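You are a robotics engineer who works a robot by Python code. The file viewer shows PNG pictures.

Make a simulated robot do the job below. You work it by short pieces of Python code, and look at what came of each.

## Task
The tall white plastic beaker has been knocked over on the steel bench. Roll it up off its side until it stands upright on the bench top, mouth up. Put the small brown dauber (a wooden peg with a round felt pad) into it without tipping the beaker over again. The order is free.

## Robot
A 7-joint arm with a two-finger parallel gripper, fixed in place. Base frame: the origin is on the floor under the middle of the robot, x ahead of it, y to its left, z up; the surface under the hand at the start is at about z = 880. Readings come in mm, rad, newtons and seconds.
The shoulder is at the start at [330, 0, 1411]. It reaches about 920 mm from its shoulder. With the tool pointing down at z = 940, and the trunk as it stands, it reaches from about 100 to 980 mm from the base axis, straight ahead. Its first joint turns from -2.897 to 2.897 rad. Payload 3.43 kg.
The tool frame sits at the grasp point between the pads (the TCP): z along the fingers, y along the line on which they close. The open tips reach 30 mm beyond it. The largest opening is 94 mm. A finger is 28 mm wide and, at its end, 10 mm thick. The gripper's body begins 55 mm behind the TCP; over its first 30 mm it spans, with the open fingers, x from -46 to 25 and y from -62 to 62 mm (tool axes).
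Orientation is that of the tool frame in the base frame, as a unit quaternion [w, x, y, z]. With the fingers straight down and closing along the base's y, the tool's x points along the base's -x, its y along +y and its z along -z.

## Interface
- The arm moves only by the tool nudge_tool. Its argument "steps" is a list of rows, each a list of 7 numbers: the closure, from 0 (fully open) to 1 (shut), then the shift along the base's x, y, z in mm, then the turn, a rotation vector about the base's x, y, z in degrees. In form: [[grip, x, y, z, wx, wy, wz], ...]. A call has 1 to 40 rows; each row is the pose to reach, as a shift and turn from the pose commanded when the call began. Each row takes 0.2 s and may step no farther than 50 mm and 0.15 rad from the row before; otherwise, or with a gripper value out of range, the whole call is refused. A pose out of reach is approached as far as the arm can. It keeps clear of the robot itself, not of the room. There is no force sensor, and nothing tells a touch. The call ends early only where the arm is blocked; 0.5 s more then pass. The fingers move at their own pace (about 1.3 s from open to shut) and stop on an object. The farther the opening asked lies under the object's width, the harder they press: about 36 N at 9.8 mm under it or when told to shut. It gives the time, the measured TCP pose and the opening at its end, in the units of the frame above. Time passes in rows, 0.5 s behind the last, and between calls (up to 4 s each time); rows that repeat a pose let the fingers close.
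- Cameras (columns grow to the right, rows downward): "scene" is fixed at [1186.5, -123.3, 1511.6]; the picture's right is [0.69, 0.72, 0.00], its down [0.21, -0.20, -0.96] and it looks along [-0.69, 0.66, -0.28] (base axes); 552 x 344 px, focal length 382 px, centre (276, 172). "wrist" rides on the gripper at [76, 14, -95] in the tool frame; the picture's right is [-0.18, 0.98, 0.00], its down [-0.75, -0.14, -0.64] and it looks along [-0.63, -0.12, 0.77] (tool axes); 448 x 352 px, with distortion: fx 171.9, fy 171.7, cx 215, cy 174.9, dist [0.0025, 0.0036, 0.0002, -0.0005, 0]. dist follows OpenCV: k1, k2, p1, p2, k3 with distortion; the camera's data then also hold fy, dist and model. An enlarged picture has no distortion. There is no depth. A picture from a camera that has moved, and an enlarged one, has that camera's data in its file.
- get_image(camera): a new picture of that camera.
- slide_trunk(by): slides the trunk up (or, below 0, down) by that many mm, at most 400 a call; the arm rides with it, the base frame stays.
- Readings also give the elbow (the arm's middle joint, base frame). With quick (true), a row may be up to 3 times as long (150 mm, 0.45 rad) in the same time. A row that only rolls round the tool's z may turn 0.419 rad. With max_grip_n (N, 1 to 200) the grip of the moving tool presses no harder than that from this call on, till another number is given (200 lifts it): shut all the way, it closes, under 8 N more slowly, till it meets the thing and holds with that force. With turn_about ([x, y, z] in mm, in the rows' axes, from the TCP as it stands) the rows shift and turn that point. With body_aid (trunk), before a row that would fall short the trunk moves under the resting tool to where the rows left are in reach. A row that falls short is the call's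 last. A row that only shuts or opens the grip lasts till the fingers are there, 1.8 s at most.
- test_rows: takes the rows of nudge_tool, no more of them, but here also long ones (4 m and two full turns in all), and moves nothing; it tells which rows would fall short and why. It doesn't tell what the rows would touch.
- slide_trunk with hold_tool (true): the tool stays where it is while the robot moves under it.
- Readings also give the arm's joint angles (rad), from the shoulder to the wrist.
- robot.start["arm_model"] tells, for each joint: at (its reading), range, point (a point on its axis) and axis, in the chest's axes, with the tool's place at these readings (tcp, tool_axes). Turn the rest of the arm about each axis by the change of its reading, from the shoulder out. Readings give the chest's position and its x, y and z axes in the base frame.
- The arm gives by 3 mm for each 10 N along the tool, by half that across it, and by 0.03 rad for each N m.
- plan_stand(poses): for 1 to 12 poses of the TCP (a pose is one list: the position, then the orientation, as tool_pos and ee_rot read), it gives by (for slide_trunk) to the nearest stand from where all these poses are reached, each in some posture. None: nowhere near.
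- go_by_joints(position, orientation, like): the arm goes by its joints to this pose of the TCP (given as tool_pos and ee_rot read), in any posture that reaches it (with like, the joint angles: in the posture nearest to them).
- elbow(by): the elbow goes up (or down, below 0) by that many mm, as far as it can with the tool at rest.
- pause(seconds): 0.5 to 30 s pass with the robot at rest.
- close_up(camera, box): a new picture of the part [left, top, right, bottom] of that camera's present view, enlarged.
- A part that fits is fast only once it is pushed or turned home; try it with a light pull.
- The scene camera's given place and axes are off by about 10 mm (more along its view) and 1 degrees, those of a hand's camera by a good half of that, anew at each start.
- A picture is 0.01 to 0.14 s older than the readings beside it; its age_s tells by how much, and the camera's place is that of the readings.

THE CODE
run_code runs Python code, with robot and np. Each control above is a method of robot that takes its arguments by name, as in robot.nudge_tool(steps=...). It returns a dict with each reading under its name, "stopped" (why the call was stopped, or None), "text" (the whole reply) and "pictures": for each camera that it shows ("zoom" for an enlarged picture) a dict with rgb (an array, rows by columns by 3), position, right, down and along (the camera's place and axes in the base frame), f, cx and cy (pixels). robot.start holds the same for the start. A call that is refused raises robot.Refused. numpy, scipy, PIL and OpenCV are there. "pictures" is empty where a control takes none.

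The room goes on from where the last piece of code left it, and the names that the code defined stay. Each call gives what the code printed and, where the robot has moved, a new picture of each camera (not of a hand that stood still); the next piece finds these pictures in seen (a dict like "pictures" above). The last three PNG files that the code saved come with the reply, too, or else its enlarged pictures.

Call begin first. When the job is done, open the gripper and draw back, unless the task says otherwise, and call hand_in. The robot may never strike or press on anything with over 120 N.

Request:
begin()

```text
The code runs in /workdir/runs/start0.
clock: 0.0
tool_pos: [610.9, 235.0, 1419.9]
ee_rot: [0.0, 0.0, 1.0, 0.0]
gripper_width: 94.1
joint angles: [0.237, 1.724, -1.086, 1.878, -1.255, 1.976, -1.396]
elbow: [689.2, -52.7, 1487.2]
trunk travel left (down, up): [-606.0, 4.0]
chest position: [329.9, 0.2, 1409.9]
chest axes: [[1.0, 0.0002, -0.0002], [-0.0002, 1.0, -0.0001], [0.0002, 0.0001, 1.0]]
at 0 s; pictures: scene, wrist
```

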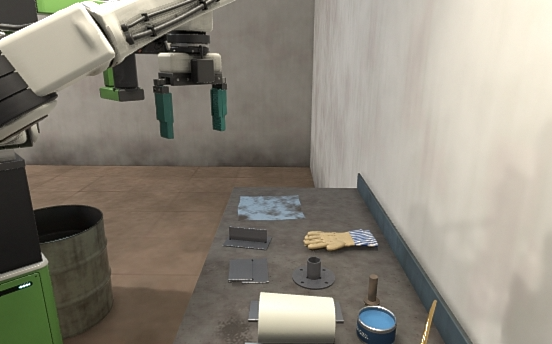

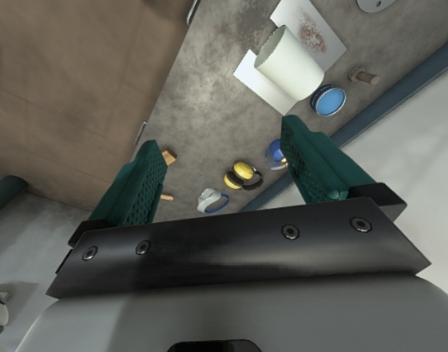

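```python
print(robot.start.keys())
for k,v in robot.start.items():
    if k not in('pictures',): print(k, v)
for c,p in robot.start['pictures'].items():
    print(c,{k:v for k,v in p.items() if k!='rgb'})
r=robot.close_up(camera='scene',box=[220,230,450,344])
r=robot.close_up(camera='wrist',box=[220,0,400,140])
```

```text
dict_keys(['stopped', 'text', 'clock', 'tool_pos', 'ee_rot', 'gripper_width', 'joint angles', 'elbow', 'trunk travel left (down, up)', 'chest position', 'chest axes', 'pictures', 'arm_model'])
stopped None
text clock: 0.0
tool_pos: [610.9, 235.0, 1419.9]
ee_rot: [0.0, 0.0, 1.0, 0.0]
gripper_width: 94.1
joint angles: [0.237, 1.724, -1.086, 1.878, -1.255, 1.976, -1.396]
elbow: [689.2, -52.7, 1487.2]
trunk travel left (down, up): [-606.0, 4.0]
chest position: [329.9, 0.2, 1409.9]
chest axes: [[1.0, 0.0002, -0.0002], [-0.0002, 1.0, -0.0001], [0.0002, 0.0001, 1.0]]
clock 0.0
tool_pos [610.9, 235.0, 1419.9]
ee_rot [0.0, 0.0, 1.0, 0.0]
gripper_width 94.1
joint angles [0.237, 1.724, -1.086, 1.878, -1.255, 1.976, -1.396]
elbow [689.2, -52.7, 1487.2]
trunk travel left (down, up) [-606.0, 4.0]
chest position [329.9, 0.2, 1409.9]
chest axes [[1.0, 0.0002, -0.0002], [-0.0002, 1.0, -0.0001], [0.0002, 0.0001, 1.0]]
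arm_model {'at': [0.23667, 1.72508, -1.08472, 1.87728, -1.25454, 1.97554, -1.39679], 'range': [[-2.86234, 2.86234], [-1.15192, 2.16421], [-2.56563, 2.56563], [0.03491, 2.56563], [-2.86234, 2.86234], [-2.00713, 2.00713], [-3.00197, 3.00197]], 'point': [[-0.3, -0.1, 100.3], [-0.3, -0.1, 0.3], [106.6, -25.9, 17.4], [361.2, -53.1, 74.7], [380.4, 43.8, 126.9], [281.2, 235.2, 215.0], [281.2, 235.2, 145.0]], 'axis': [[0.0002, 0.0001, -1.0], [-0.2344, -0.9721, -0.0001], [0.9605, -0.2316, 0.1539], [-0.2418, -0.4223, 0.8736], [-0.1589, 0.9054, 0.3937], [-0.985, -0.1728, -0.0001], [0.0001, 0.0, -1.0]], 'slides': [False, False, False, False, False, False, False], 'tcp': [281.2, 235.2, 10.0], 'tool_axes': [[-1.0, 0.0003, -0.0001], [0.0003, 1.0, 0.0], [0.0001, 0.0, -1.0]]}
scene {'position': array([1186.5, -123.3, 1511.6]), 'right': array([0.6894, 0.7244, 0.    ]), 'down': array([ 0.2057, -0.1958, -0.9588]), 'along': array([-0.6946,  0.661 , -0.284 ]), 'f': 382.1, 'cx': 276.0, 'cy': 172.0, 'age_s': 0.084}
wrist {'position': array([ 536.6,  251. , 1515.9]), 'right': array([0.1839, 0.983 , 0.0021]), 'down': array([ 0.753 , -0.1423,  0.6425]), 'along': array([ 0.6319, -0.1166, -0.7663]), 'f': 171.9, 'cx': 215.0, 'cy': 174.9, 'fy': 171.7, 'dist': array([ 0.0025,  0.0036,  0.0002, -0.0005,  0.    ]), 'model': 'radial', 'age_s': 0.026}
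at 0 s; pictures: 002_zoom.png, 003_zoom.png
```

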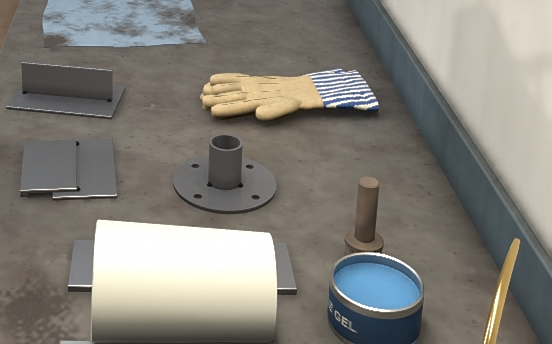

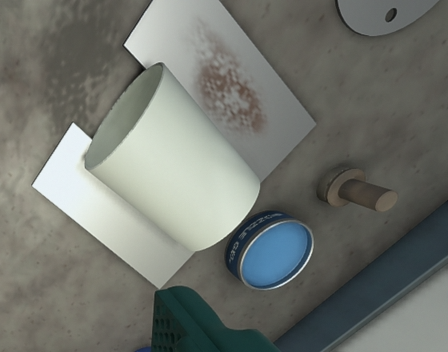

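```python
import cv2, time
from scipy.spatial.transform import Rotation as Rot
from PIL import Image
np.set_printoptions(precision=3,suppress=True)
def q2R(q): return Rot.from_quat([q[1],q[2],q[3],q[0]]).as_matrix()
def R2q(R):
    x,y,z,w=Rot.from_matrix(R).as_quat(); return [w,x,y,z]
def ray(p,u,v):
    if 'dist' in p and p.get('dist') is not None:
        K=np.array([[p['f'],0,p['cx']],[0,p.get('fy',p['f']),p['cy']],[0,0,1.]])
        x,y=cv2.undistortPoints(np.array([[[u,v]]],float),K,np.array(p['dist'],float))[0,0]
    else:
        x,y=(u-p['cx'])/p['f'],(v-p['cy'])/p.get('fy',p['f'])
    d=np.array(p['right'])*x+np.array(p['down'])*y+np.array(p['along'])
    return d/np.linalg.norm(d)
def onz(p,u,v,z):
    d=ray(p,u,v); o=np.array(p['position']); return o+d*(z-o[2])/d[2]
def proj(p,X):
    X=np.atleast_2d(X)-np.array(p['position'])
    c=np.stack([X@p['right'],X@p['down'],X@p['along']],1)
    if 'dist' in p and p.get('dist') is not None:
        K=np.array([[p['f'],0,p['cx']],[0,p.get('fy',p['f']),p['cy']],[0,0,1.]])
        return cv2.projectPoints(c,np.zeros(3),np.zeros(3),K,np.array(p['dist'],float))[0][:,0]
    return np.stack([p['cx']+p['f']*c[:,0]/c[:,2],p['cy']+p.get('fy',p['f'])*c[:,1]/c[:,2]],1)
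def tri(obs):
    A=np.zeros((3,3));b=np.zeros(3)
    for p,u,v in obs:
        d=ray(p,u,v);M=np.eye(3)-np.outer(d,d);A+=M;b+=M@np.array(p['position'])
    X=np.linalg.solve(A,b)
    return X,[np.linalg.norm(np.cross(ray(p,u,v),X-np.array(p['position']))) for p,u,v in obs]
w0=robot.start['pictures']['wrist']; s0=robot.start['pictures']['scene']
zw0=r['pictures']['zoom']
print({k:v for k,v in zw0.items() if k!='rgb'})
zs0=robot.close_up(camera='scene',box=[220,230,450,344])['pictures']['zoom']
print('dauber top',tri([(zs0,368,182),(zw0,387,201)]))
print('tin',tri([(zs0,376,283),(zw0,277,255)]))
print('plate corner',tri([(zs0,287,243),(zw0,316,124)]))
print('plate corner',tri([(zs0,296,289),(zw0,316,124)]))
print('plate corner',tri([(zs0,69,286),(zw0,124,46)]))
for n,(u,v) in dict(a=(32,186),b=(74,123),c=(160,288),d=(124,46),e=(316,124)).items(): print(n,onz(zw0,u,v,886))
for n,(u,v) in dict(m1=(162,63),m2=(86,168),b1=(260,185),b2=(195,250)).items(): print(n,onz(zw0,u,v,935))
```

```text
{'position': array([ 536.6,  251. , 1515.9]), 'right': array([0.184, 0.983, 0.002]), 'down': array([ 0.753, -0.142,  0.642]), 'along': array([ 0.632, -0.117, -0.766]), 'f': 430.6, 'cx': -12.7, 'cy': 437.6, 'age_s': 0.026}
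dauber top (array([724.457, 674.124, 967.305]), [np.float64(5.122153199395884), np.float64(5.122153199396077)])
tin (array([787.349, 597.963, 912.173]), [np.float64(4.950502327735928), np.float64(4.950502327735965)])
plate corner (array([651.526, 632.103, 871.772]), [np.float64(4.022809304366893), np.float64(4.022809304367056)])
plate corner (array([658.255, 659.691, 806.279]), [np.float64(14.814833191273404), np.float64(14.814833191273506)])
plate corner (array([537.391, 402.89 , 870.517]), [np.float64(3.801602711877057), np.float64(3.8016027118771056)])
a [653.041 288.849 886.   ]
b [597.168 345.483 886.   ]
c [819.509 459.393 886.   ]
d [539.158 402.593 886.   ]
e [651.009 627.836 886.   ]
m1 [559.162 429.083 935.   ]
m2 [637.353 349.374 935.   ]
b1 [692.594 550.849 935.   ]
b2 [754.766 484.174 935.   ]
at 0 s; pictures: 004_zoom.png
```

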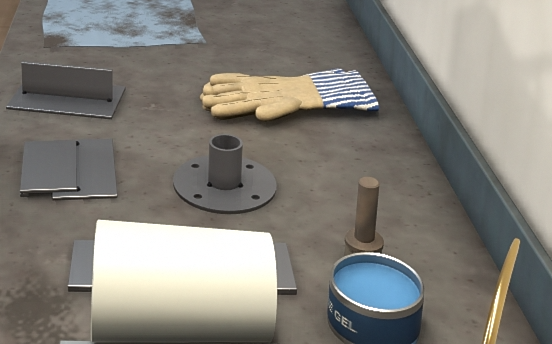

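```python
S={'p':np.array(robot.start['tool_pos'],float),'R':q2R(robot.start['ee_rot']),'g':0.0,'last':robot.start}
def Rz(a): return Rot.from_euler('z',a,degrees=True).as_matrix()
def Rax(ax,a): return Rot.from_rotvec(np.array(ax,float)/np.linalg.norm(ax)*np.radians(a)).as_matrix()
R0=q2R([0,0,1,0])
def interp(p0,Ra,p1,Rb,mm=30,deg=6):
    rv=Rot.from_matrix(Rb@Ra.T).as_rotvec()
    n=int(max(1,np.ceil(np.linalg.norm(p1-p0)/mm),np.ceil(np.degrees(np.linalg.norm(rv))/deg)))
    return [(p0+(p1-p0)*i/n,Rot.from_rotvec(rv*i/n).as_matrix()@Ra) for i in range(1,n+1)]
def mkrows(poses,g):
    return [[float(g)]+list(map(float,p-S['p']))+list(map(float,np.degrees(Rot.from_matrix(R@S['R'].T).as_rotvec()))) for p,R in poses]
def show(r):
    Rm=q2R(r['ee_rot'])
    print('t',r['clock'],'pos',r['tool_pos'],'err',np.array(r['tool_pos'])-S['p'],'rot err',np.degrees(Rot.from_matrix(Rm@S['R'].T).as_rotvec()),'w',r['gripper_width'],'stop',r['stopped'],'\n  q',r['joint angles'],'elb',r['elbow'],'trunk',r.get('trunk travel left (down, up)'))
def follow(poses,g=None,**kw):
    if g is None: g=S['g']
    r=None
    for i in range(0,len(poses),40):
        ch=poses[i:i+40]
        r=robot.nudge_tool(steps=mkrows(ch,g),**kw)
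        S['p'],S['R'],S['g'],S['last']=ch[-1][0].copy(),ch[-1][1].copy(),g,r
        if r['stopped'] or np.linalg.norm(np.array(r['tool_pos'])-S['p'])>8:
            print('!!',r['text']); show(r)
            S['p']=np.array(r['tool_pos'],float);S['R']=q2R(r['ee_rot'])
            return r
    show(r); return r
def goto(p,R=None,g=None,mm=30,deg=6,**kw):
    if R is None: R=S['R']
    return follow(interp(S['p'],S['R'],np.array(p,float),R,mm,deg),g,**kw)
def test(poses):
    r=robot.test_rows(steps=mkrows(poses,S['g'])); print(r['text']); return r
R1=Rz(45)@R0
test(interp(S['p'],S['R'],np.array([560,350,1200.]),R1))
r=goto([560,350,1200],R1)
print(r['text'])
```

```text
every row is in reach
t 2.4 pos [561.4, 350.5, 1199.2] err [ 1.4  0.5 -0.8] rot err [-0.106 -0.044  0.178] w 94.1 stop None 
  q [-0.037, 1.562, -1.581, 1.883, -1.58, 1.564, -2.009] elb [697.2, 52.7, 1410.2] trunk [-606.0, 4.0]
clock: 2.4
tool_pos: [561.4, 350.5, 1199.2]
ee_rot: [0.0, -0.384, 0.923, -0.001]
gripper_width: 94.1
joint angles: [-0.037, 1.562, -1.581, 1.883, -1.58, 1.564, -2.009]
elbow: [697.2, 52.7, 1410.2]
joints allow a turn about the tool's z of: [5.061, -0.873]
trunk travel left (down, up): [-606.0, 4.0]
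chest position: [329.9, 0.1, 1409.6]
chest axes: [[1.0, -0.0001, -0.0002], [0.0001, 1.0, -0.0001], [0.0002, 0.0001, 1.0]]
at 2 s; pictures: scene, wrist
```

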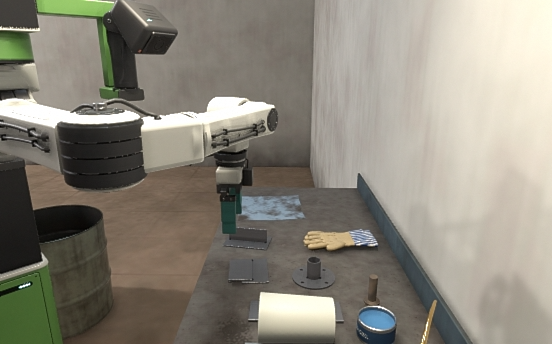

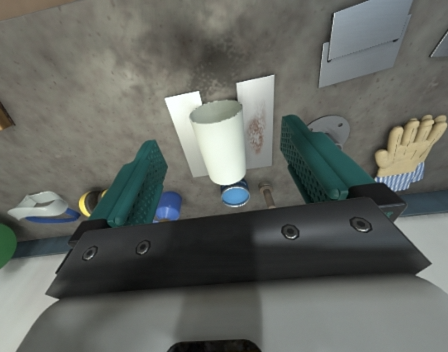

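```python
V={}
def snap(name,box=None,cam='wrist'):
    if box is None:
        p=robot.get_image(camera=cam)['pictures'][cam]
    else:
        p=robot.close_up(camera=cam,box=box)['pictures']['zoom']
    V[name]=p; return p
def save(name,img,scale=1):
    im=Image.fromarray(np.asarray(img).astype(np.uint8))
    if scale!=1: im=im.resize((int(im.width*scale),int(im.height*scale)),Image.BICUBIC)
    im.save(name+'.png')
snap('a_full')
p=snap('a',[130,65,320,215]); save('a',p['rgb'],2)
goto([600,470,1130],R1)
snap('b_full')
```

```text
t 3.8 pos [600.4, 469.4, 1132.4] err [ 0.4 -0.6  2.4] rot err [-0.237  0.274  0.028] w 94.1 stop None 
  q [-0.314, 1.475, -1.651, 1.375, -1.648, 1.477, -2.231] elb [668.5, 147.0, 1372.5] trunk [-606.0, 4.0]
at 4 s; pictures: scene, wrist, a.png
```

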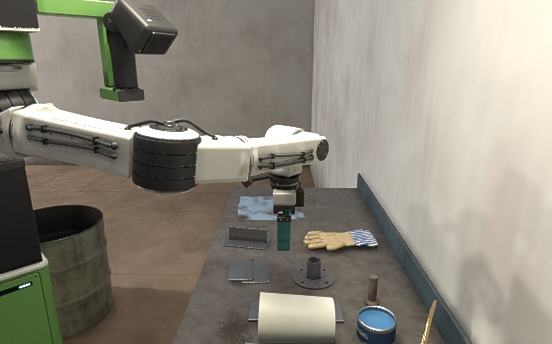

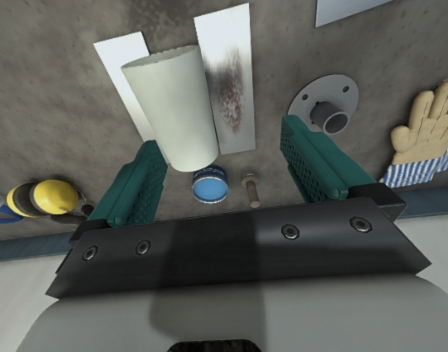

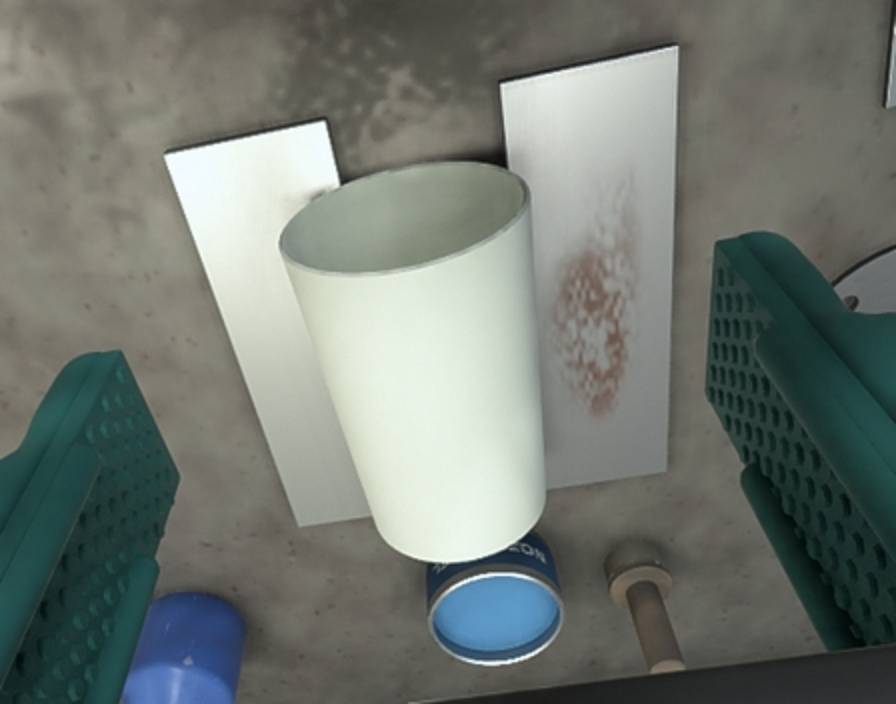

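```python
p=snap('b',[80,0,340,205]); save('b',p['rgb'],2)
p=snap('b2',[180,145,280,225]); save('b2',p['rgb'],2)
goto([520,310,1060],R1)
snap('c_full')
p=snap('c',[130,80,320,230]); save('c',p['rgb'],2)
```

```text
t 5.8 pos [519.1, 309.1, 1061.7] err [-0.9 -0.9  1.7] rot err [-0.15   0.062  0.028] w 94.1 stop None 
  q [0.007, 1.372, -1.84, 1.997, -1.866, 1.415, -1.887] elb [694.5, 34.0, 1328.2] trunk [-606.0, 4.0]
at 6 s; pictures: scene, wrist, b.png, b2.png, c.png
```

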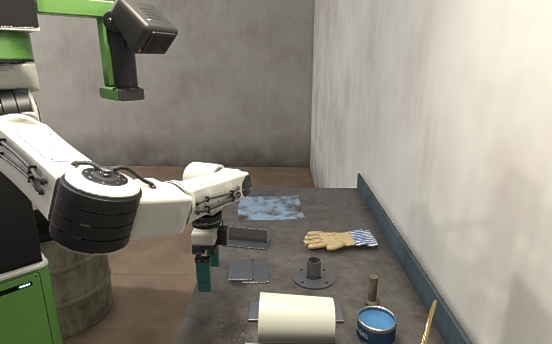

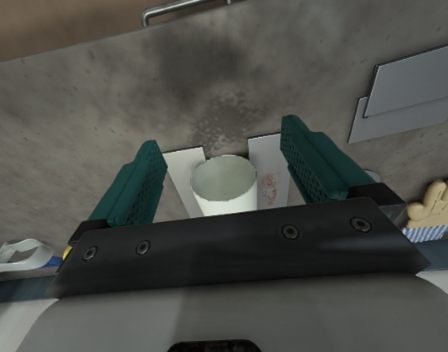

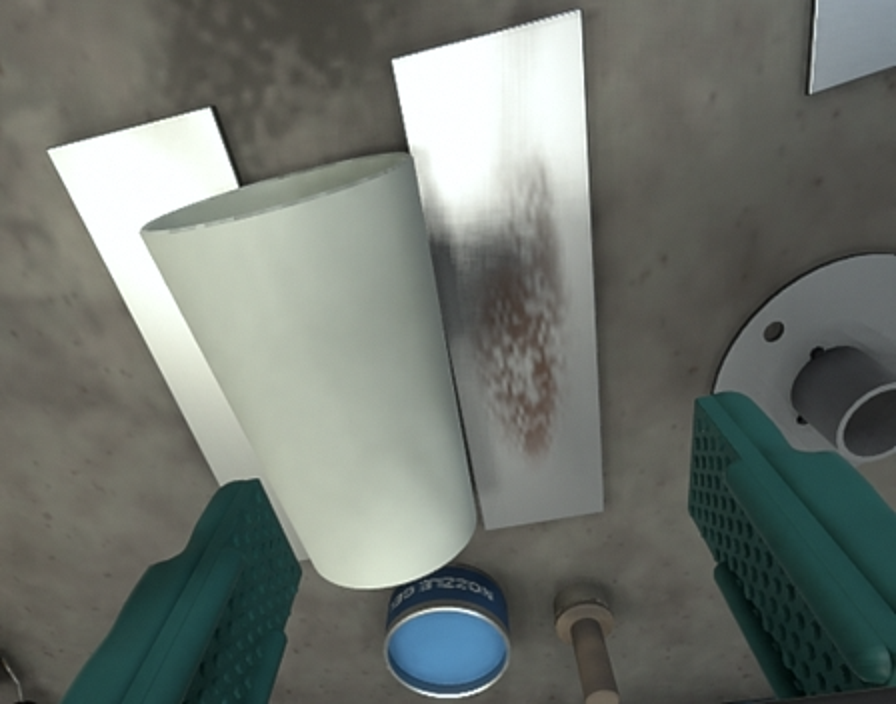

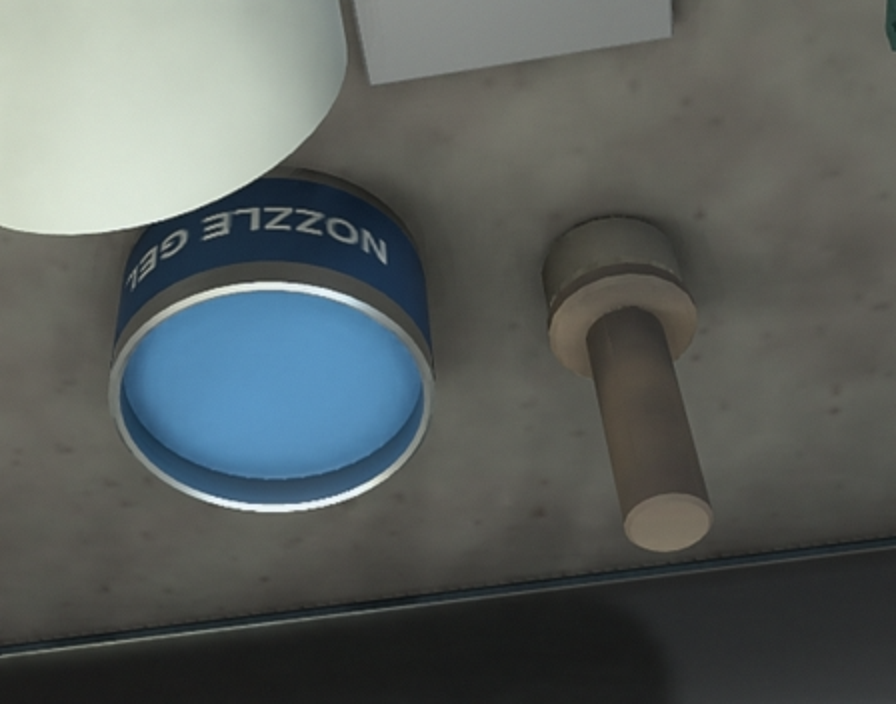

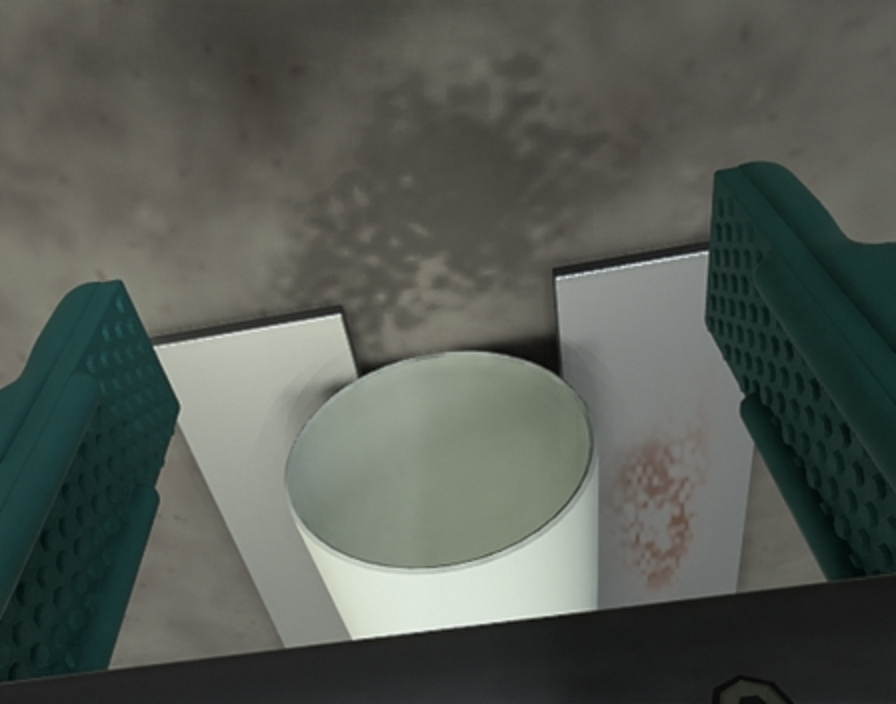

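```python
def T(**k):
    X,e=tri([(V[n],u/2,v/2) for n,(u,v) in k.items()]); return X,np.round(e,1)
U=np.array([1,1,0])/2**.5; Vv=np.array([-1,1,0])/2**.5
def uv(X): X=np.array(X); return np.array([X@U,X@Vv,X[2]])
pts=dict(
 L_out=T(a=(165,154),b=(49,151)),
 L_in=T(a=(326,122),b=(210,108),c=(341,314)),
 R_in=T(a=(500,84),b=(392,60),c=(555,276)),
 R_out=T(a=(678,46),b=(581,11)),
 R_out_far=T(a=(667,471),b=(603,511),b2=(671,37)),
 tin=T(a=(496,618),b=(447,651),b2=(272,397)),
)
for k,(X,e) in pts.items(): print(k,X,uv(X),e)
print('dauber top',tri([(V['b2'],668/2,522/2),(zw0,387,201)]))
print('dauber collar',T(a=(640,586),b2=(622,326)))
from scipy.optimize import least_squares
rim={'a':[(280,245),(300,210),(340,185),(400,167),(460,161),(505,169),(530,196),(510,228),(460,257),(400,272),(340,277),(300,268)],
'b':[(141,232),(180,207),(240,186),(300,169),(360,156),(400,152),(413,158),(380,181),(300,210),(220,228),(170,234)],
'c':[(286,480),(305,425),(360,377),(460,350),(530,362),(580,400),(596,450),(575,500),(520,548),(420,573),(350,560),(305,527)]}
base={'a':[(378,530),(400,552),(445,562),(490,554),(525,533),(544,505)],'b':[(320,573),(345,586),(375,588),(420,578),(455,558),(475,530)],'b2':[(0,226),(70,235),(160,222),(250,183),(320,125),(346,60)]}
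def circ(c,az,el,r,n=360):
    a=np.array([np.cos(el)*np.cos(az),np.cos(el)*np.sin(az),np.sin(el)])
    e1=np.cross(a,[0,0,1]) if abs(a[2])<0.9 else np.cross(a,[0,1,0]);e1/=np.linalg.norm(e1);e2=np.cross(a,e1)
    t=np.linspace(0,2*np.pi,n)
    return c+r*(np.outer(np.cos(t),e1)+np.outer(np.sin(t),e2)),a
def dist_poly(P,q):
    A=P[:-1];B=P[1:];d=B-A
    t=np.clip(((q-A)*d).sum(1)/(d*d).sum(1),0,1)
    return np.linalg.norm(A+d*t[:,None]-q,axis=1).min()
def res(x):
    c=x[:3];C,a=circ(c,x[3],x[4],x[5]);B,_=circ(c+a*x[6],x[3],x[4],x[7])
    o=[]
    for D,CC in((rim,C),(base,B)):
        for n,l in D.items():
            P=proj(V[n],CC)
            o+=[dist_poly(P,np.array(q)/2) for q in l]
    return o
f=least_squares(res,[598,389,936,np.pi/4,-0.05,55,180,46],x_scale=[1,1,1,.01,.01,1,1,1])
x=f.x;print(x,np.degrees(x[3:5]),np.sqrt(np.mean(f.fun**2)))
_,a=circ(x[:3],x[3],x[4],1);print('mouth',uv(x[:3]),'base',x[:3]+a*x[6],uv(x[:3]+a*x[6]))
```

```text
L_out [655.677 279.152 891.292] [ 661.024 -266.244  891.292] [0.7 0.7]
L_in [599.25  335.144 893.889] [ 660.716 -186.751  893.889] [0.4 0.8 0.8]
R_in [541.939 391.826 891.923] [ 660.272 -106.146  891.923] [0.6 0.3 0.3]
R_out [485.612 447.962 886.878] [660.136 -26.623 886.878] [0.1 0.1]
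R_out_far [656.396 620.394 882.89 ] [902.826 -25.457 882.89 ] [1.  0.5 0.5]
tin [788.001 582.431 928.57 ] [ 969.041 -145.36   928.57 ] [0.7 0.2 0.8]
dauber top (array([721.008, 658.971, 987.706]), [np.float64(4.332616328674934), np.float64(4.332616328675332)])
dauber collar (array([730.564, 666.45 , 898.816]), array([1.1, 1.1]))
[600.632 379.014 939.715   0.785  -0.074  54.492 173.14   50.308] [44.955 -4.213] 0.7055424771709231
mouth [ 692.714 -156.708  939.715] base [722.826 501.016 926.996] [ 865.387 -156.843  926.996]
at 6 s; pictures: none, as the robot has not moved
```

```python
def P(u,v,z): return U*u+Vv*v+np.array([0,0,z],float)
TP={}
TP['a']=TP['a_full']=None
def view(name,box=None,sc=2):
    robot.pause(seconds=0.5)
    snap(name+'_full')
    if box is not None:
        p=snap(name,box); save(name,p['rgb'],sc)
R2=Rz(-45)@R0
goto(P(600,-150,1130),R1)
goto(P(720,-60,1130),R2)
view('d',[60,0,340,220])
```

```text
t 6.7 pos [530.9, 318.7, 1131.9] err [0.57  0.502 1.9  ] rot err [-0.15   0.062  0.028] w 94.1 stop None 
  q [0.0, 1.478, -1.717, 2.011, -1.716, 1.48, -1.902] elb [698.5, 37.9, 1371.7] trunk [-606.0, 4.0]
t 10.4 pos [552.4, 468.1, 1132.5] err [0.857 1.41  2.5  ] rot err [-0.256 -0.018 -0.178] w 94.1 stop None 
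  q [-0.34, 1.405, -1.573, 1.487, -1.737, 1.56, -0.525] elb [663.0, 156.0, 1347.9] trunk [-606.0, 4.0]
at 11 s; pictures: scene, wrist, d.png
```

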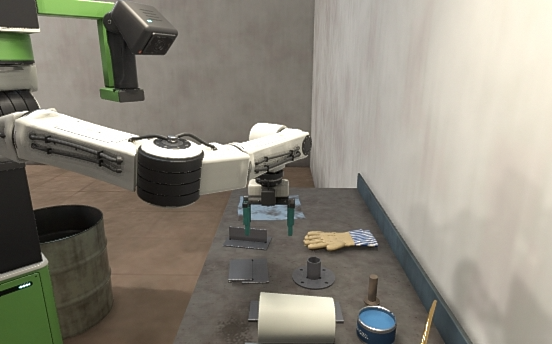

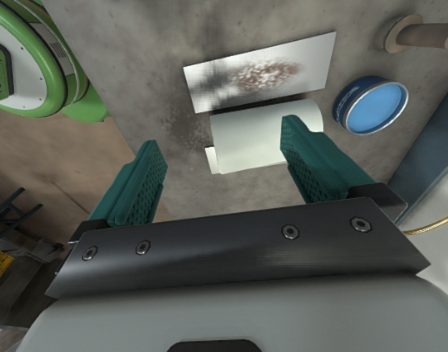

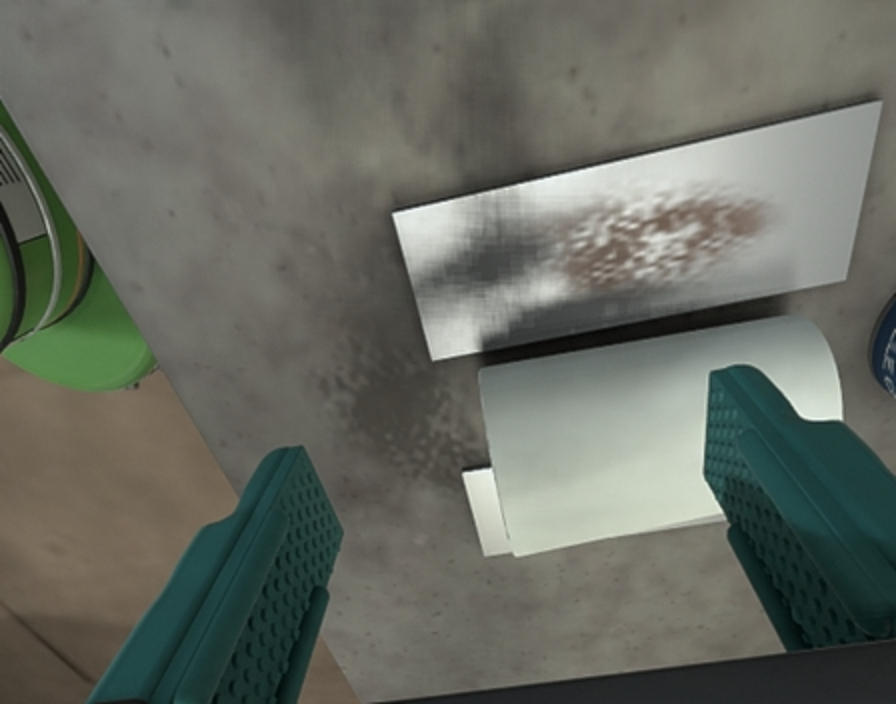

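```python
goto(P(800,40,1130),R2)
view('e',[170,20,420,216])
R3=Rz(-125)@R0
goto(P(800,-150,1140),R3)
view('f',[60,0,340,220])
```

```text
t 12.4 pos [537.7, 593.8, 1131.6] err [ 0.299 -0.17   1.6  ] rot err [-0.256 -0.018 -0.028] w 94.1 stop None 
  q [-0.712, 1.431, -1.531, 0.916, -1.707, 1.524, -0.726] elb [583.0, 267.3, 1360.6] trunk [-606.0, 4.0]
t 16.1 pos [672.4, 459.2, 1140.1] err [ 0.649 -0.419  0.1  ] rot err [ 0.411 -0.045  0.026] w 94.1 stop None 
  q [-0.251, 1.396, -1.503, 1.25, -1.759, 1.574, 0.532] elb [675.3, 126.3, 1349.0] trunk [-606.0, 4.0]
at 17 s; pictures: scene, wrist, e.png, f.png
```

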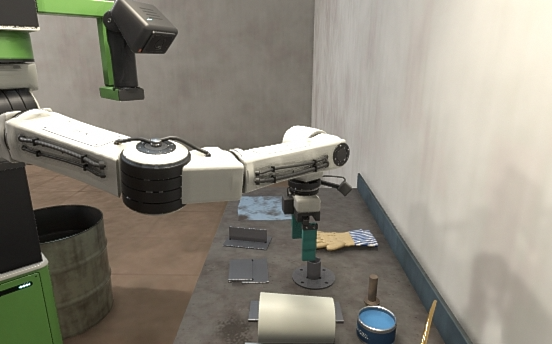

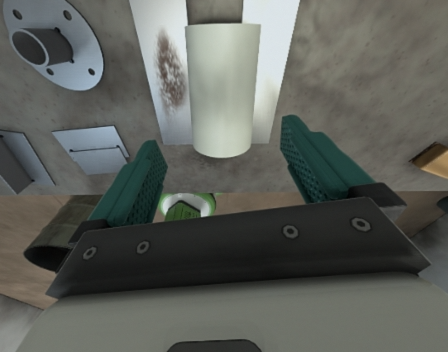

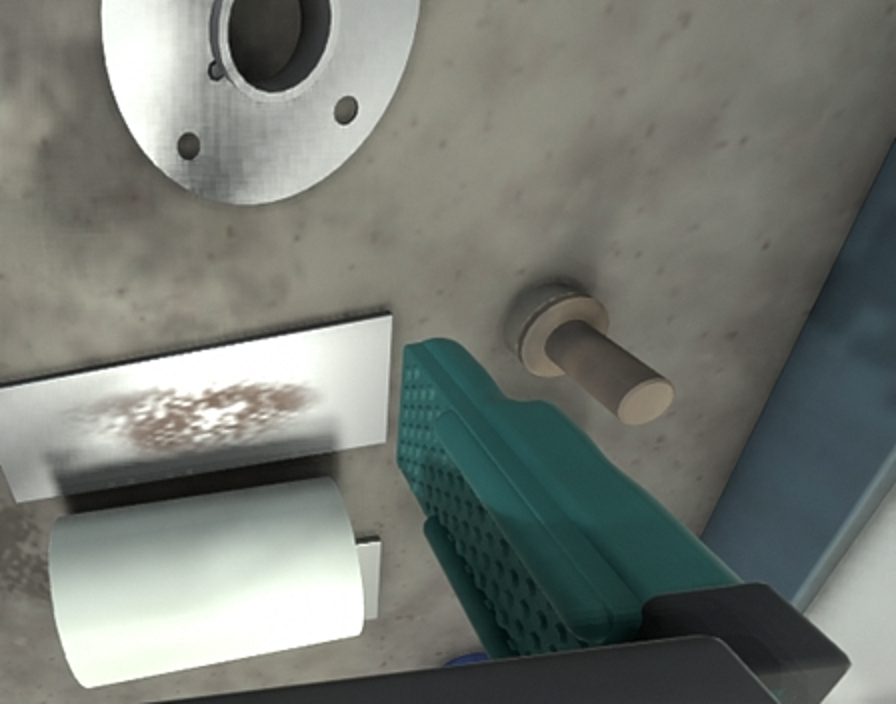

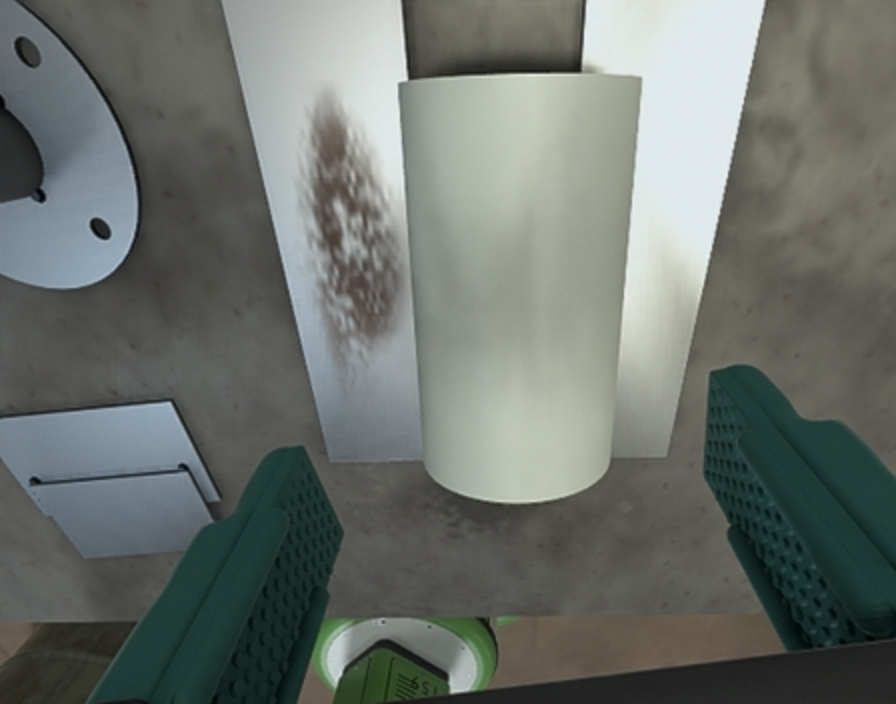

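```python
V['z0']=zw0
OBS={'a':dict(Lo=(165,154),Li=(326,122),Ri=(500,84),Ro=(678,46),Rof=(667,471),Lof=(299,527)),
'b':dict(Lo=(49,151),Li=(210,108),Ri=(392,60),Ro=(581,11),Rof=(603,511),Rif=(485,529)),
'b2':dict(Rof=(671,37),Rif=(371,84),dt=(668,522)),
'c':dict(Li=(341,314),Ri=(555,276)),
'd':dict(Ro=(392,213),Rof=(881,101),Rif=(846,280),Ri=(432,361),Li=(462,472),Lo=(484,556)),
'e':dict(Rof=(391,316),Rif=(385,442),Ri=(16,502),Lif=(380,542),Lof=(377,618),dt=(645,401)),
'f':dict(Ro=(329,462),Lo=(667,457)),
'z0':{k:(2*a,2*b) for k,(a,b) in dict(Lo=(32,186),Li=(74,123),Ri=(124,46),Rof=(316,124),Lof=(160,288),dt=(387,201)).items()}}
def corr(p,h):
    Rc=np.stack([p['right'],p['down'],p['along']],1)
    q=dict(p);q['position']=np.array(p['position'])+Rc@h[:3]
    Rn=Rc@Rot.from_rotvec(np.radians(h[3:6])).as_matrix()
    q['right'],q['down'],q['along']=Rn[:,0],Rn[:,1],Rn[:,2];return q
names=['Lo','Li','Ri','Ro','Rof','Rif','Lof','dt']
X0=[tri([(V[n],o[k][0]/2,o[k][1]/2) for n,o in OBS.items() if k in o])[0] for k in names]
def resb(x):
    h=x[:6];o=[]
    for n,ob in OBS.items():
        p=corr(V[n],h)
        for k,q in ob.items():
            if k in names:
                i=names.index(k);o+=list((proj(p,x[6+3*i:9+3*i])[0]-np.array(q)/2)/p['f']*400)
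    return o+list(h[:3]/5*.7)+list(h[3:]/.6*.7)
f=least_squares(resb,np.r_[np.zeros(6),np.ravel(X0)])
H=f.x[:6];print(H,np.sqrt(np.mean(f.fun**2)))
cov=np.linalg.inv(f.jac.T@f.jac)*np.mean(f.fun**2)*1.5;sd=np.sqrt(np.diag(cov));print(sd[:6])
for i,k in enumerate(names):print(k,uv(f.x[6+3*i:9+3*i]),sd[6+3*i:9+3*i])
rim.update({'d':[(479,372),(490,440),(503,505),(516,556)],'e':[(57,520),(49,560),(55,620),(72,670),(88,688)],'f':[(430,474),(460,493),(520,503),(570,496),(603,476)]})
base.update({'d':[(812,322),(830,350),(841,400)],'e':[(333,481),(349,515),(360,570),(363,620)],'f':[(400,83),(460,76),(520,74),(580,73),(640,77)]})
def res(x):
    c=x[:3];C,a=circ(c,x[3],x[4],x[5]);B,_=circ(c+a*x[6],x[3],x[4],x[7])
    o=[]
    for D,CC in((rim,C),(base,B)):
        for n,l in D.items():
            Pp=proj(corr(V[n],H),CC)
            o+=[dist_poly(Pp,np.array(q)/2) for q in l]
    return o
f=least_squares(res,[598,389,936,np.pi/4,-0.05,55,180,46],x_scale=[1,1,1,.01,.01,1,1,1])
x=f.x;BK=x.copy();print(x,np.degrees(x[3:5]),np.sqrt(np.mean(f.fun**2)))
_,a=circ(x[:3],x[3],x[4],1);print('mouth',uv(x[:3]),'base',uv(x[:3]+a*x[6]))
print('edge',uv(onz(corr(V['f'],H),50,308.5,880)),uv(onz(corr(V['d'],H),80,184,880)))
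print('splash foot',uv(onz(corr(V['e'],H),400,166,880)),uv(onz(corr(V['b2'],H),224,298,880)))
```

```text
[-1.734  5.614  5.2   -0.583  0.006  0.099] 0.4346639205892792
[0.415 2.452 2.936 0.069 0.07  0.048]
Lo [ 671.784 -269.418  892.033] [0.32  0.387 3.856]
Li [ 671.676 -190.366  893.036] [0.293 0.246 3.821]
Ri [ 671.319 -109.549  891.378] [0.215 0.219 3.808]
Ro [670.955 -31.005 892.608] [0.265 0.235 3.863]
Rof [909.835 -30.326 890.227] [0.366 0.336 3.853]
Rif [ 910.891 -109.365  889.031] [0.599 0.335 3.915]
Lof [ 911.008 -267.969  890.8  ] [0.779 0.545 3.922]
dt [992.605 -49.525 980.784] [0.504 0.436 3.832]
[610.491 383.745 940.265   0.788  -0.051  55.055 172.027  49.422] [45.152 -2.926] 1.1296257004464447
mouth [ 703.031 -160.334  940.265] base [ 874.833 -159.877  931.484]
edge [499.791 219.07  880.   ] [497.642 -85.962 880.   ]
splash foot [1139.447  -85.675  880.   ] [1144.528 -118.402  880.   ]
at 17 s; pictures: none, as the robot has not moved
```

```python
def Rt(th): return Rax(Vv,-th)@R2   # th=0 down, th=90 level along +u
goto(P(700,-160,1160),R2)
path=[(P(650,-160,1150),Rt(45)),(P(640,-160,1120),Rt(85.5)),(P(640,-160,998),Rt(85.5)),(P(715,-160,992),Rt(85.5)),(P(680,-160,1060),Rt(45)),(P(645,-160,1045),Rt(0))]
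test(path)
print(robot.plan_stand(poses=[list(map(float,p))+list(map(float,R2q(R))) for p,R in path])['text'])
am=robot.start['arm_model']
def fk(q,chest):
    pts=[np.array(p,float) for p in am['point']]+[np.array(am['tcp'],float)]
    ax=[np.array(a,float) for a in am['axis']]
    for i in range(7):
        Rr=Rot.from_rotvec(ax[i]/np.linalg.norm(ax[i])*(q[i]-am['at'][i])).as_matrix()
        for j in range(i+1,8): pts[j]=pts[i]+Rr@(pts[j]-pts[i])
        for j in range(i+1,7): ax[j]=Rr@ax[j]
    return np.array(pts)+np.array(chest)
print(fk(S['last']['joint angles'],S['last']['chest position']))
```

```text
t 19.8 pos [608.5, 382.9, 1159.5] err [ 0.388  1.062 -0.5  ] rot err [ 0.106 -0.044  0.184] w 94.1 stop None 
  q [-0.072, 1.445, -1.576, 1.679, -1.696, 1.578, -0.607] elb [696.1, 65.4, 1367.9] trunk [-606.0, 4.0]
would fall short: row 2, 3, 4, 5 (row 2: the arm would meet the robot's body; short by 15.0 mm and 0.332 rad; another posture of the arm reaches the last pose; with body_aid the robot looks for a place from which the rows are in reach)
by: 0.0
[[ 328.9      0.2   1514.5  ]
 [ 328.904    0.194 1414.5  ]
 [ 439.031    8.123 1400.539]
 [ 693.261   64.161 1367.817]
 [ 711.047  174.4   1364.046]
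 [ 607.39   382.937 1365.962]
 [ 607.354  383.023 1295.962]
 [ 607.288  383.197 1160.962]]
at 20 s; pictures: scene, wrist
```

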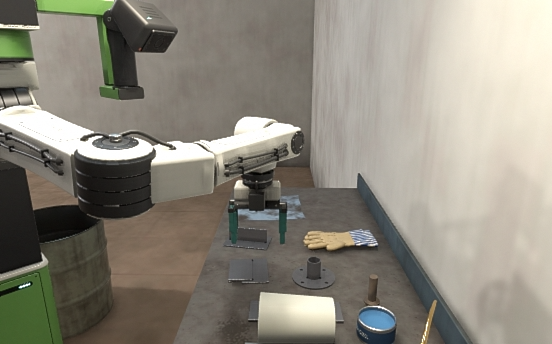

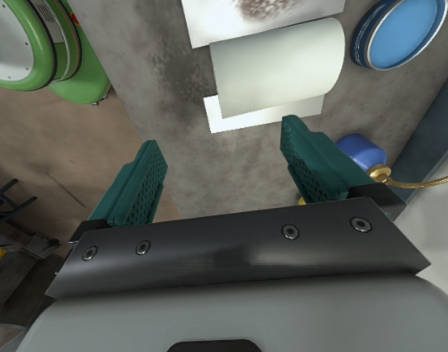

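```python
tail=[(P(650,-160,998),Rt(85.5)),(P(718,-160,992),Rt(85.5)),(P(690,-160,1060),Rt(45)),(P(650,-160,1045),Rt(0))]
test([(P(660,-160,1070),Rt(0)),(P(650,-160,1040),Rt(45))]+tail)
test([(P(760,-160,1100),Rt(0)),(P(760,-160,1090),Rt(85.5)),(P(700,-160,1070),Rt(85.5)),(P(650,-160,1070),Rt(85.5))]+tail)
test([(P(660,-160,1070),Rt(0)),(P(650,-160,1040),Rt(45)),(P(650,-160,1020),Rt(60)),(P(650,-160,1010),Rt(70)),(P(650,-160,1000),Rt(80))]+tail[:1])
```

```text
would fall short: row 3, 4, 5 (row 3: joint 3, 5 at its end (1 is at the shoulder); short by 33.0 mm and 0.541 rad; another posture of the arm reaches the last pose; with body_aid the robot looks for a place from which the rows are in reach)
would fall short: row 2, 3, 4, 5, 6, 7 (row 2: joint 3, 5 at its end (1 is at the shoulder); short by 3.0 mm and 0.384 rad; another posture of the arm reaches the last pose; with body_aid the robot looks for a place from which the rows are in reach)
would fall short: row 3, 4, 5, 6 (row 3: joint 3, 5 at its end (1 is at the shoulder); short by 9.0 mm and 0.105 rad; another posture of the arm reaches the last pose; with body_aid the robot looks for a place from which the rows are in reach)
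at 20 s; pictures: scene, wrist
```

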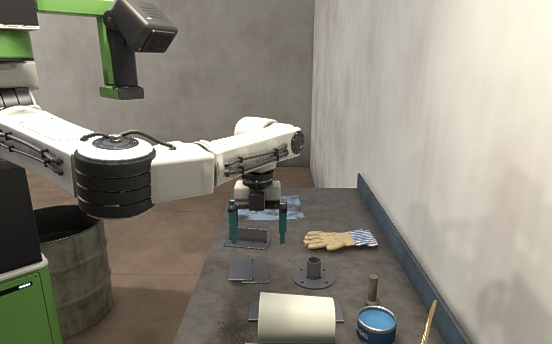

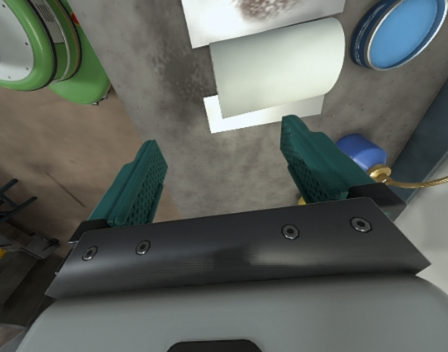

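```python
AP=np.array(am['point'],float);AX=np.array(am['axis'],float);AX/=np.linalg.norm(AX,axis=1)[:,None];AT=np.array(am['at']);RG=np.array(am['range'])
TA=np.array(am['tool_axes'],float).T
def fk2(q,chest):
    Rm=np.eye(3);t=np.zeros(3);pts=[];axs=[]
    for i in range(7):
        pts.append(Rm@AP[i]+t);axs.append(Rm@AX[i])
        Ri=Rot.from_rotvec(AX[i]*(q[i]-AT[i])).as_matrix()
        t=t+Rm@(AP[i]-Ri@AP[i]);Rm=Rm@Ri
    pts.append(Rm@np.array(am['tcp'])+t)
    return np.array(pts)+chest,Rm@TA,np.array(axs)
def ik(p,R,q0,chest,qref=None,w=0.5):
    if qref is None:qref=q0
    def r(q):
        pts,Rm,_=fk2(q,chest)
        return np.r_[pts[-1]-p,300*Rot.from_matrix(Rm@R.T).as_rotvec(),w*(q-qref)]
    f=least_squares(r,np.clip(q0,RG[:,0]+.02,RG[:,1]-.02),bounds=(RG[:,0]+.01,RG[:,1]-.01))
    return f.x,np.linalg.norm(f.fun[:6])
chest=np.array([329.9,0,1410.])
seq=[(P(700,-160,1160),Rt(0)),(P(660,-160,1070),Rt(20)),(P(650,-160,1040),Rt(45)),(P(650,-160,1010),Rt(65))]+tail[:2]+[(P(705,-160,1040),Rt(65))]+tail[2:]
for nm,flip,q0 in (('camV+',False,[-0.072, 1.445, -1.576, 1.679, 1.445, -1.578, 2.53]),('camV-',True,[-0.072, 1.445, -1.576, 1.679, 1.445, -1.578, -0.607])):
    q=np.array(q0);print(nm)
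    for p,R in seq:
        if flip:R=R@np.diag([-1,-1,1])
        q,e=ik(p,R,q,chest);print(q,round(e,1),'elb',fk2(q,chest)[0][3].round(),'wr',fk2(q,chest)[0][5].round())
```

```text
camV+
[-0.031  1.422 -1.6    2.096  1.427 -1.62   2.911] 0.0 elb [ 695.   49. 1354.] wr [ 608.  382. 1365.]
[ 0.144  1.105 -1.91   2.316  0.661 -1.608  2.992] 0.0 elb [ 657.  -12. 1232.] wr [ 530.  304. 1263.]
[ 0.345  0.9   -2.261  2.28  -0.125 -1.459  2.992] 0.0 elb [ 599.  -66. 1161.] wr [ 470.  244. 1185.]
[ 0.702  0.651 -2.493  2.039 -0.74  -1.099  2.992] 0.0 elb [ 498. -113. 1097.] wr [ 441.  215. 1097.]
[ 1.049  0.451 -2.556  1.868 -1.127 -0.745  2.992] 53.4 elb [ 414. -105. 1063.] wr [ 448.  224. 1062.]
[ 1.307  0.248 -2.556  1.688 -1.25  -0.457  2.992] 31.1 elb [ 366.  -53. 1043.] wr [ 486.  255. 1040.]
[ 1.117  0.272 -2.486  2.02  -0.585 -0.912  2.398] 0.0 elb [ 381.  -54. 1045.] wr [ 480.  254. 1127.]
[ 1.173  0.035 -2.398  2.178 -0.291 -1.428  1.951] 0.0 elb [ 347.   23. 1039.] wr [ 499.  272. 1205.]
[ 1.216 -0.717 -1.919  1.835 -0.745 -1.997  1.224] 0.0 elb [ 275.  250. 1139.] wr [ 573.  346. 1250.]
camV-
[-0.031  1.422 -1.6    2.096  1.427 -1.62  -0.23 ] 0.0 elb [ 695.   49. 1354.] wr [ 608.  382. 1365.]
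[ 0.113  1.235 -1.974  2.322  0.705 -1.505 -0.046] 0.0 elb [ 677.   -5. 1274.] wr [ 530.  304. 1263.]
[ 0.197  1.123 -2.33   2.292 -0.066 -1.444  0.13 ] 0.0 elb [ 652.  -37. 1226.] wr [ 470.  244. 1185.]
[ 0.192  1.047 -2.529  2.065 -0.59  -1.417  0.367] 0.0 elb [ 634.  -37. 1198.] wr [ 441.  215. 1097.]
[ 0.291  0.87  -2.556  1.78  -1.081 -1.381  0.505] 0.0 elb [ 588.  -56. 1147.] wr [ 428.  202. 1014.]
[ 0.177  0.878 -2.399  1.631 -1.01  -1.266  0.559] 0.0 elb [ 598.  -22. 1152.] wr [ 476.  250. 1008.]
[ 0.186  1.048 -2.353  2.039 -0.482 -1.32   0.247] 0.0 elb [ 637.  -31. 1202.] wr [ 480.  254. 1127.]
[ 0.15   1.168 -2.212  2.248  0.05  -1.403  0.094] 0.0 elb [ 663.  -20. 1244.] wr [ 499.  272. 1205.]
[ 0.054  1.191 -1.83   2.16   1.115 -1.579 -0.202] 0.0 elb [ 672.   18. 1264.] wr [ 573.  346. 1250.]
at 20 s; pictures: none, as the robot has not moved
```

```python
def joints(p,R,like):
    r=robot.go_by_joints(position=list(map(float,p)),orientation=list(map(float,R2q(R))),like=list(map(float,like)))
    S['p'],S['R'],S['last']=np.array(p,float),R.copy(),r;show(r);return r
FL=np.diag([-1.,-1,1])
def Rf(th): return Rt(th)@FL
qm=np.array([-0.072, 1.445, -1.576, 1.679,0.2,-0.3,-0.4])
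pts,Rm,_=fk2(qm,chest);print(pts[-1],uv(pts[-1]))
try:
    joints(pts[-1],Rm,qm)
    joints(P(700,-160,1160),Rf(0),[-0.072, 1.445, -1.576, 1.679,1.445,-1.578,-0.6])
except robot.Refused as e: print('refused',e)
```

```text
[ 713.492  600.521 1405.229] [ 929.148  -79.883 1405.229]
t 23.1 pos [713.1, 601.5, 1405.1] err [-0.392  0.979 -0.129] rot err [0.191 0.268 0.104] w 94.1 stop None 
  q [-0.073, 1.422, -1.571, 1.677, 0.194, -0.298, -0.414] elb [692.8, 63.4, 1362.5] trunk [-606.0, 4.0]
t 25.7 pos [607.3, 382.5, 1161.3] err [-0.812  0.662  1.3  ] rot err [-0.106  0.044 -0.028] w 94.1 stop None 
  q [-0.031, 1.45, -1.637, 2.094, 1.436, -1.574, -0.229] elb [696.7, 51.9, 1370.6] trunk [-611.0, -1.0]
at 26 s; pictures: scene, wrist
```

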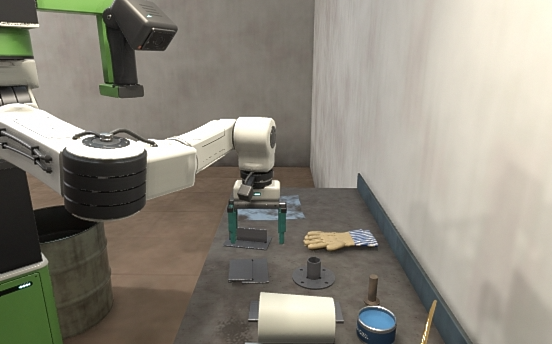

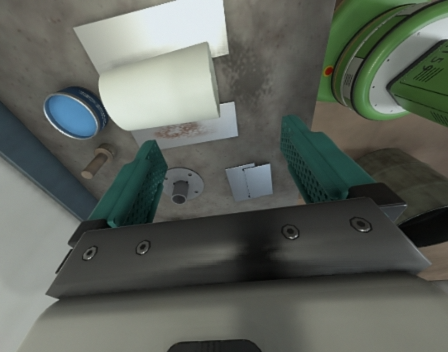

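```python
view('g',[30,0,300,212])
tail=[(P(650,-160,998),Rf(85.5)),(P(718,-160,992),Rf(85.5)),(P(705,-160,1040),Rf(65)),(P(690,-160,1060),Rf(45)),(P(650,-160,1045),Rf(0))]
pre=[(P(660,-160,1070),Rf(20)),(P(650,-160,1040),Rf(45)),(P(650,-160,1010),Rf(65))]
test(pre+tail)
```

```text
every row is in reach
at 26 s; pictures: scene, wrist, g.png
```

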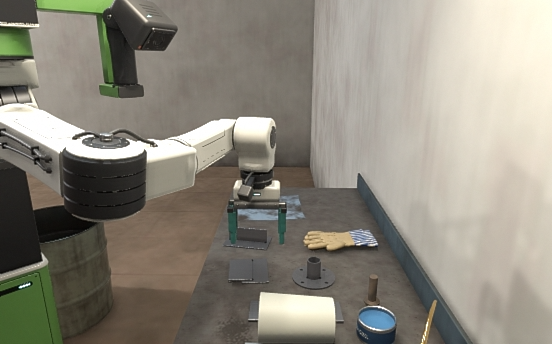

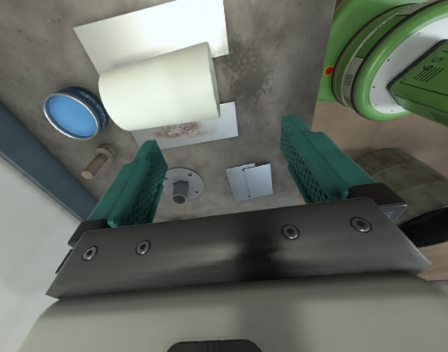

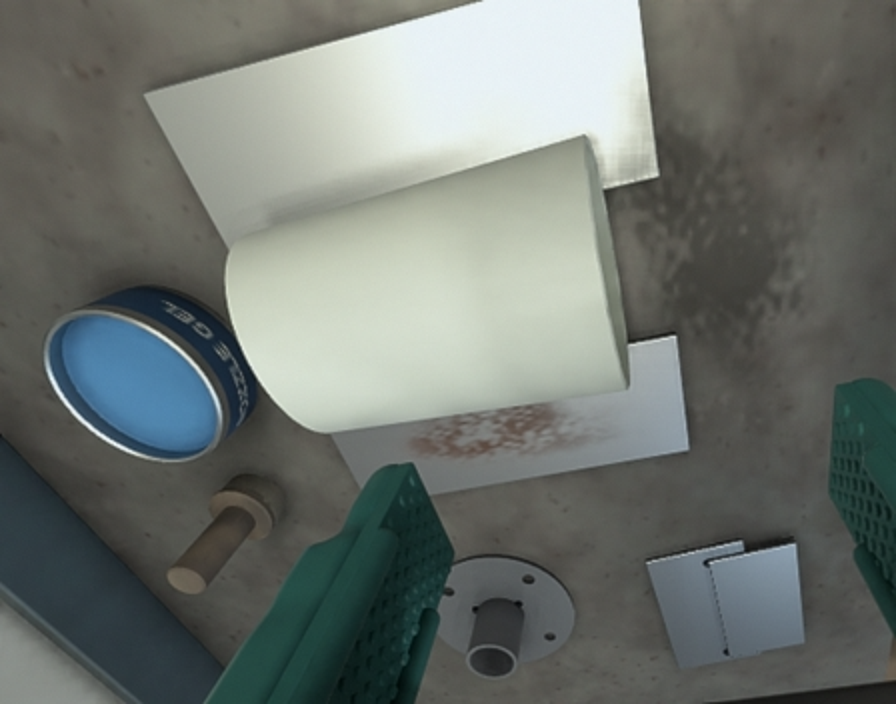

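```python
OBS['g']=dict(Lof=(144,95),Li=(659,176),Ri=(676,336),Ro=(689,451),dt=(186,580))
goto(*pre[0]);goto(*pre[1],deg=4)
view('h',[60,0,330,212])
goto(P(650,-160,1025),Rf(70),deg=4)
view('i',[130,0,400,212])
print(fk2(np.array(S['last']['joint angles']),np.array(S['last']['chest position']))[0].round())
```

```text
t 27.9 pos [581.2, 353.1, 1072.4] err [ 1.372 -0.453  2.4  ] rot err [0.077 0.026 0.006] w 94.1 stop None 
  q [0.105, 1.276, -2.011, 2.318, 0.702, -1.459, -0.01] elb [685.3, -3.2, 1292.4] trunk [-611.0, -1.0]
t 29.7 pos [571.9, 345.5, 1040.8] err [-0.856 -0.982  0.8  ] rot err [ 0.328 -0.063 -0.047] w 94.1 stop None 
  q [0.18, 1.145, -2.353, 2.283, -0.075, -1.433, 0.175] elb [655.7, -33.2, 1238.5] trunk [-611.0, -1.0]
t 32.1 pos [572.8, 347.2, 1025.7] err [0.044 0.718 0.7  ] rot err [-0.01  -0.01  -0.067] w 94.1 stop None 
  q [0.204, 1.03, -2.539, 2.047, -0.689, -1.44, 0.382] elb [629.0, -40.3, 1198.8] trunk [-611.0, -1.0]
[[ 331.   -1. 1516.]
 [ 331.   -1. 1416.]
 [ 424.  -20. 1358.]
 [ 631.  -41. 1198.]
 [ 585.   33. 1128.]
 [ 437.  209. 1096.]
 [ 484.  256. 1072.]
 [ 574.  345. 1026.]]
at 33 s; pictures: scene, wrist, h.png, i.png
```

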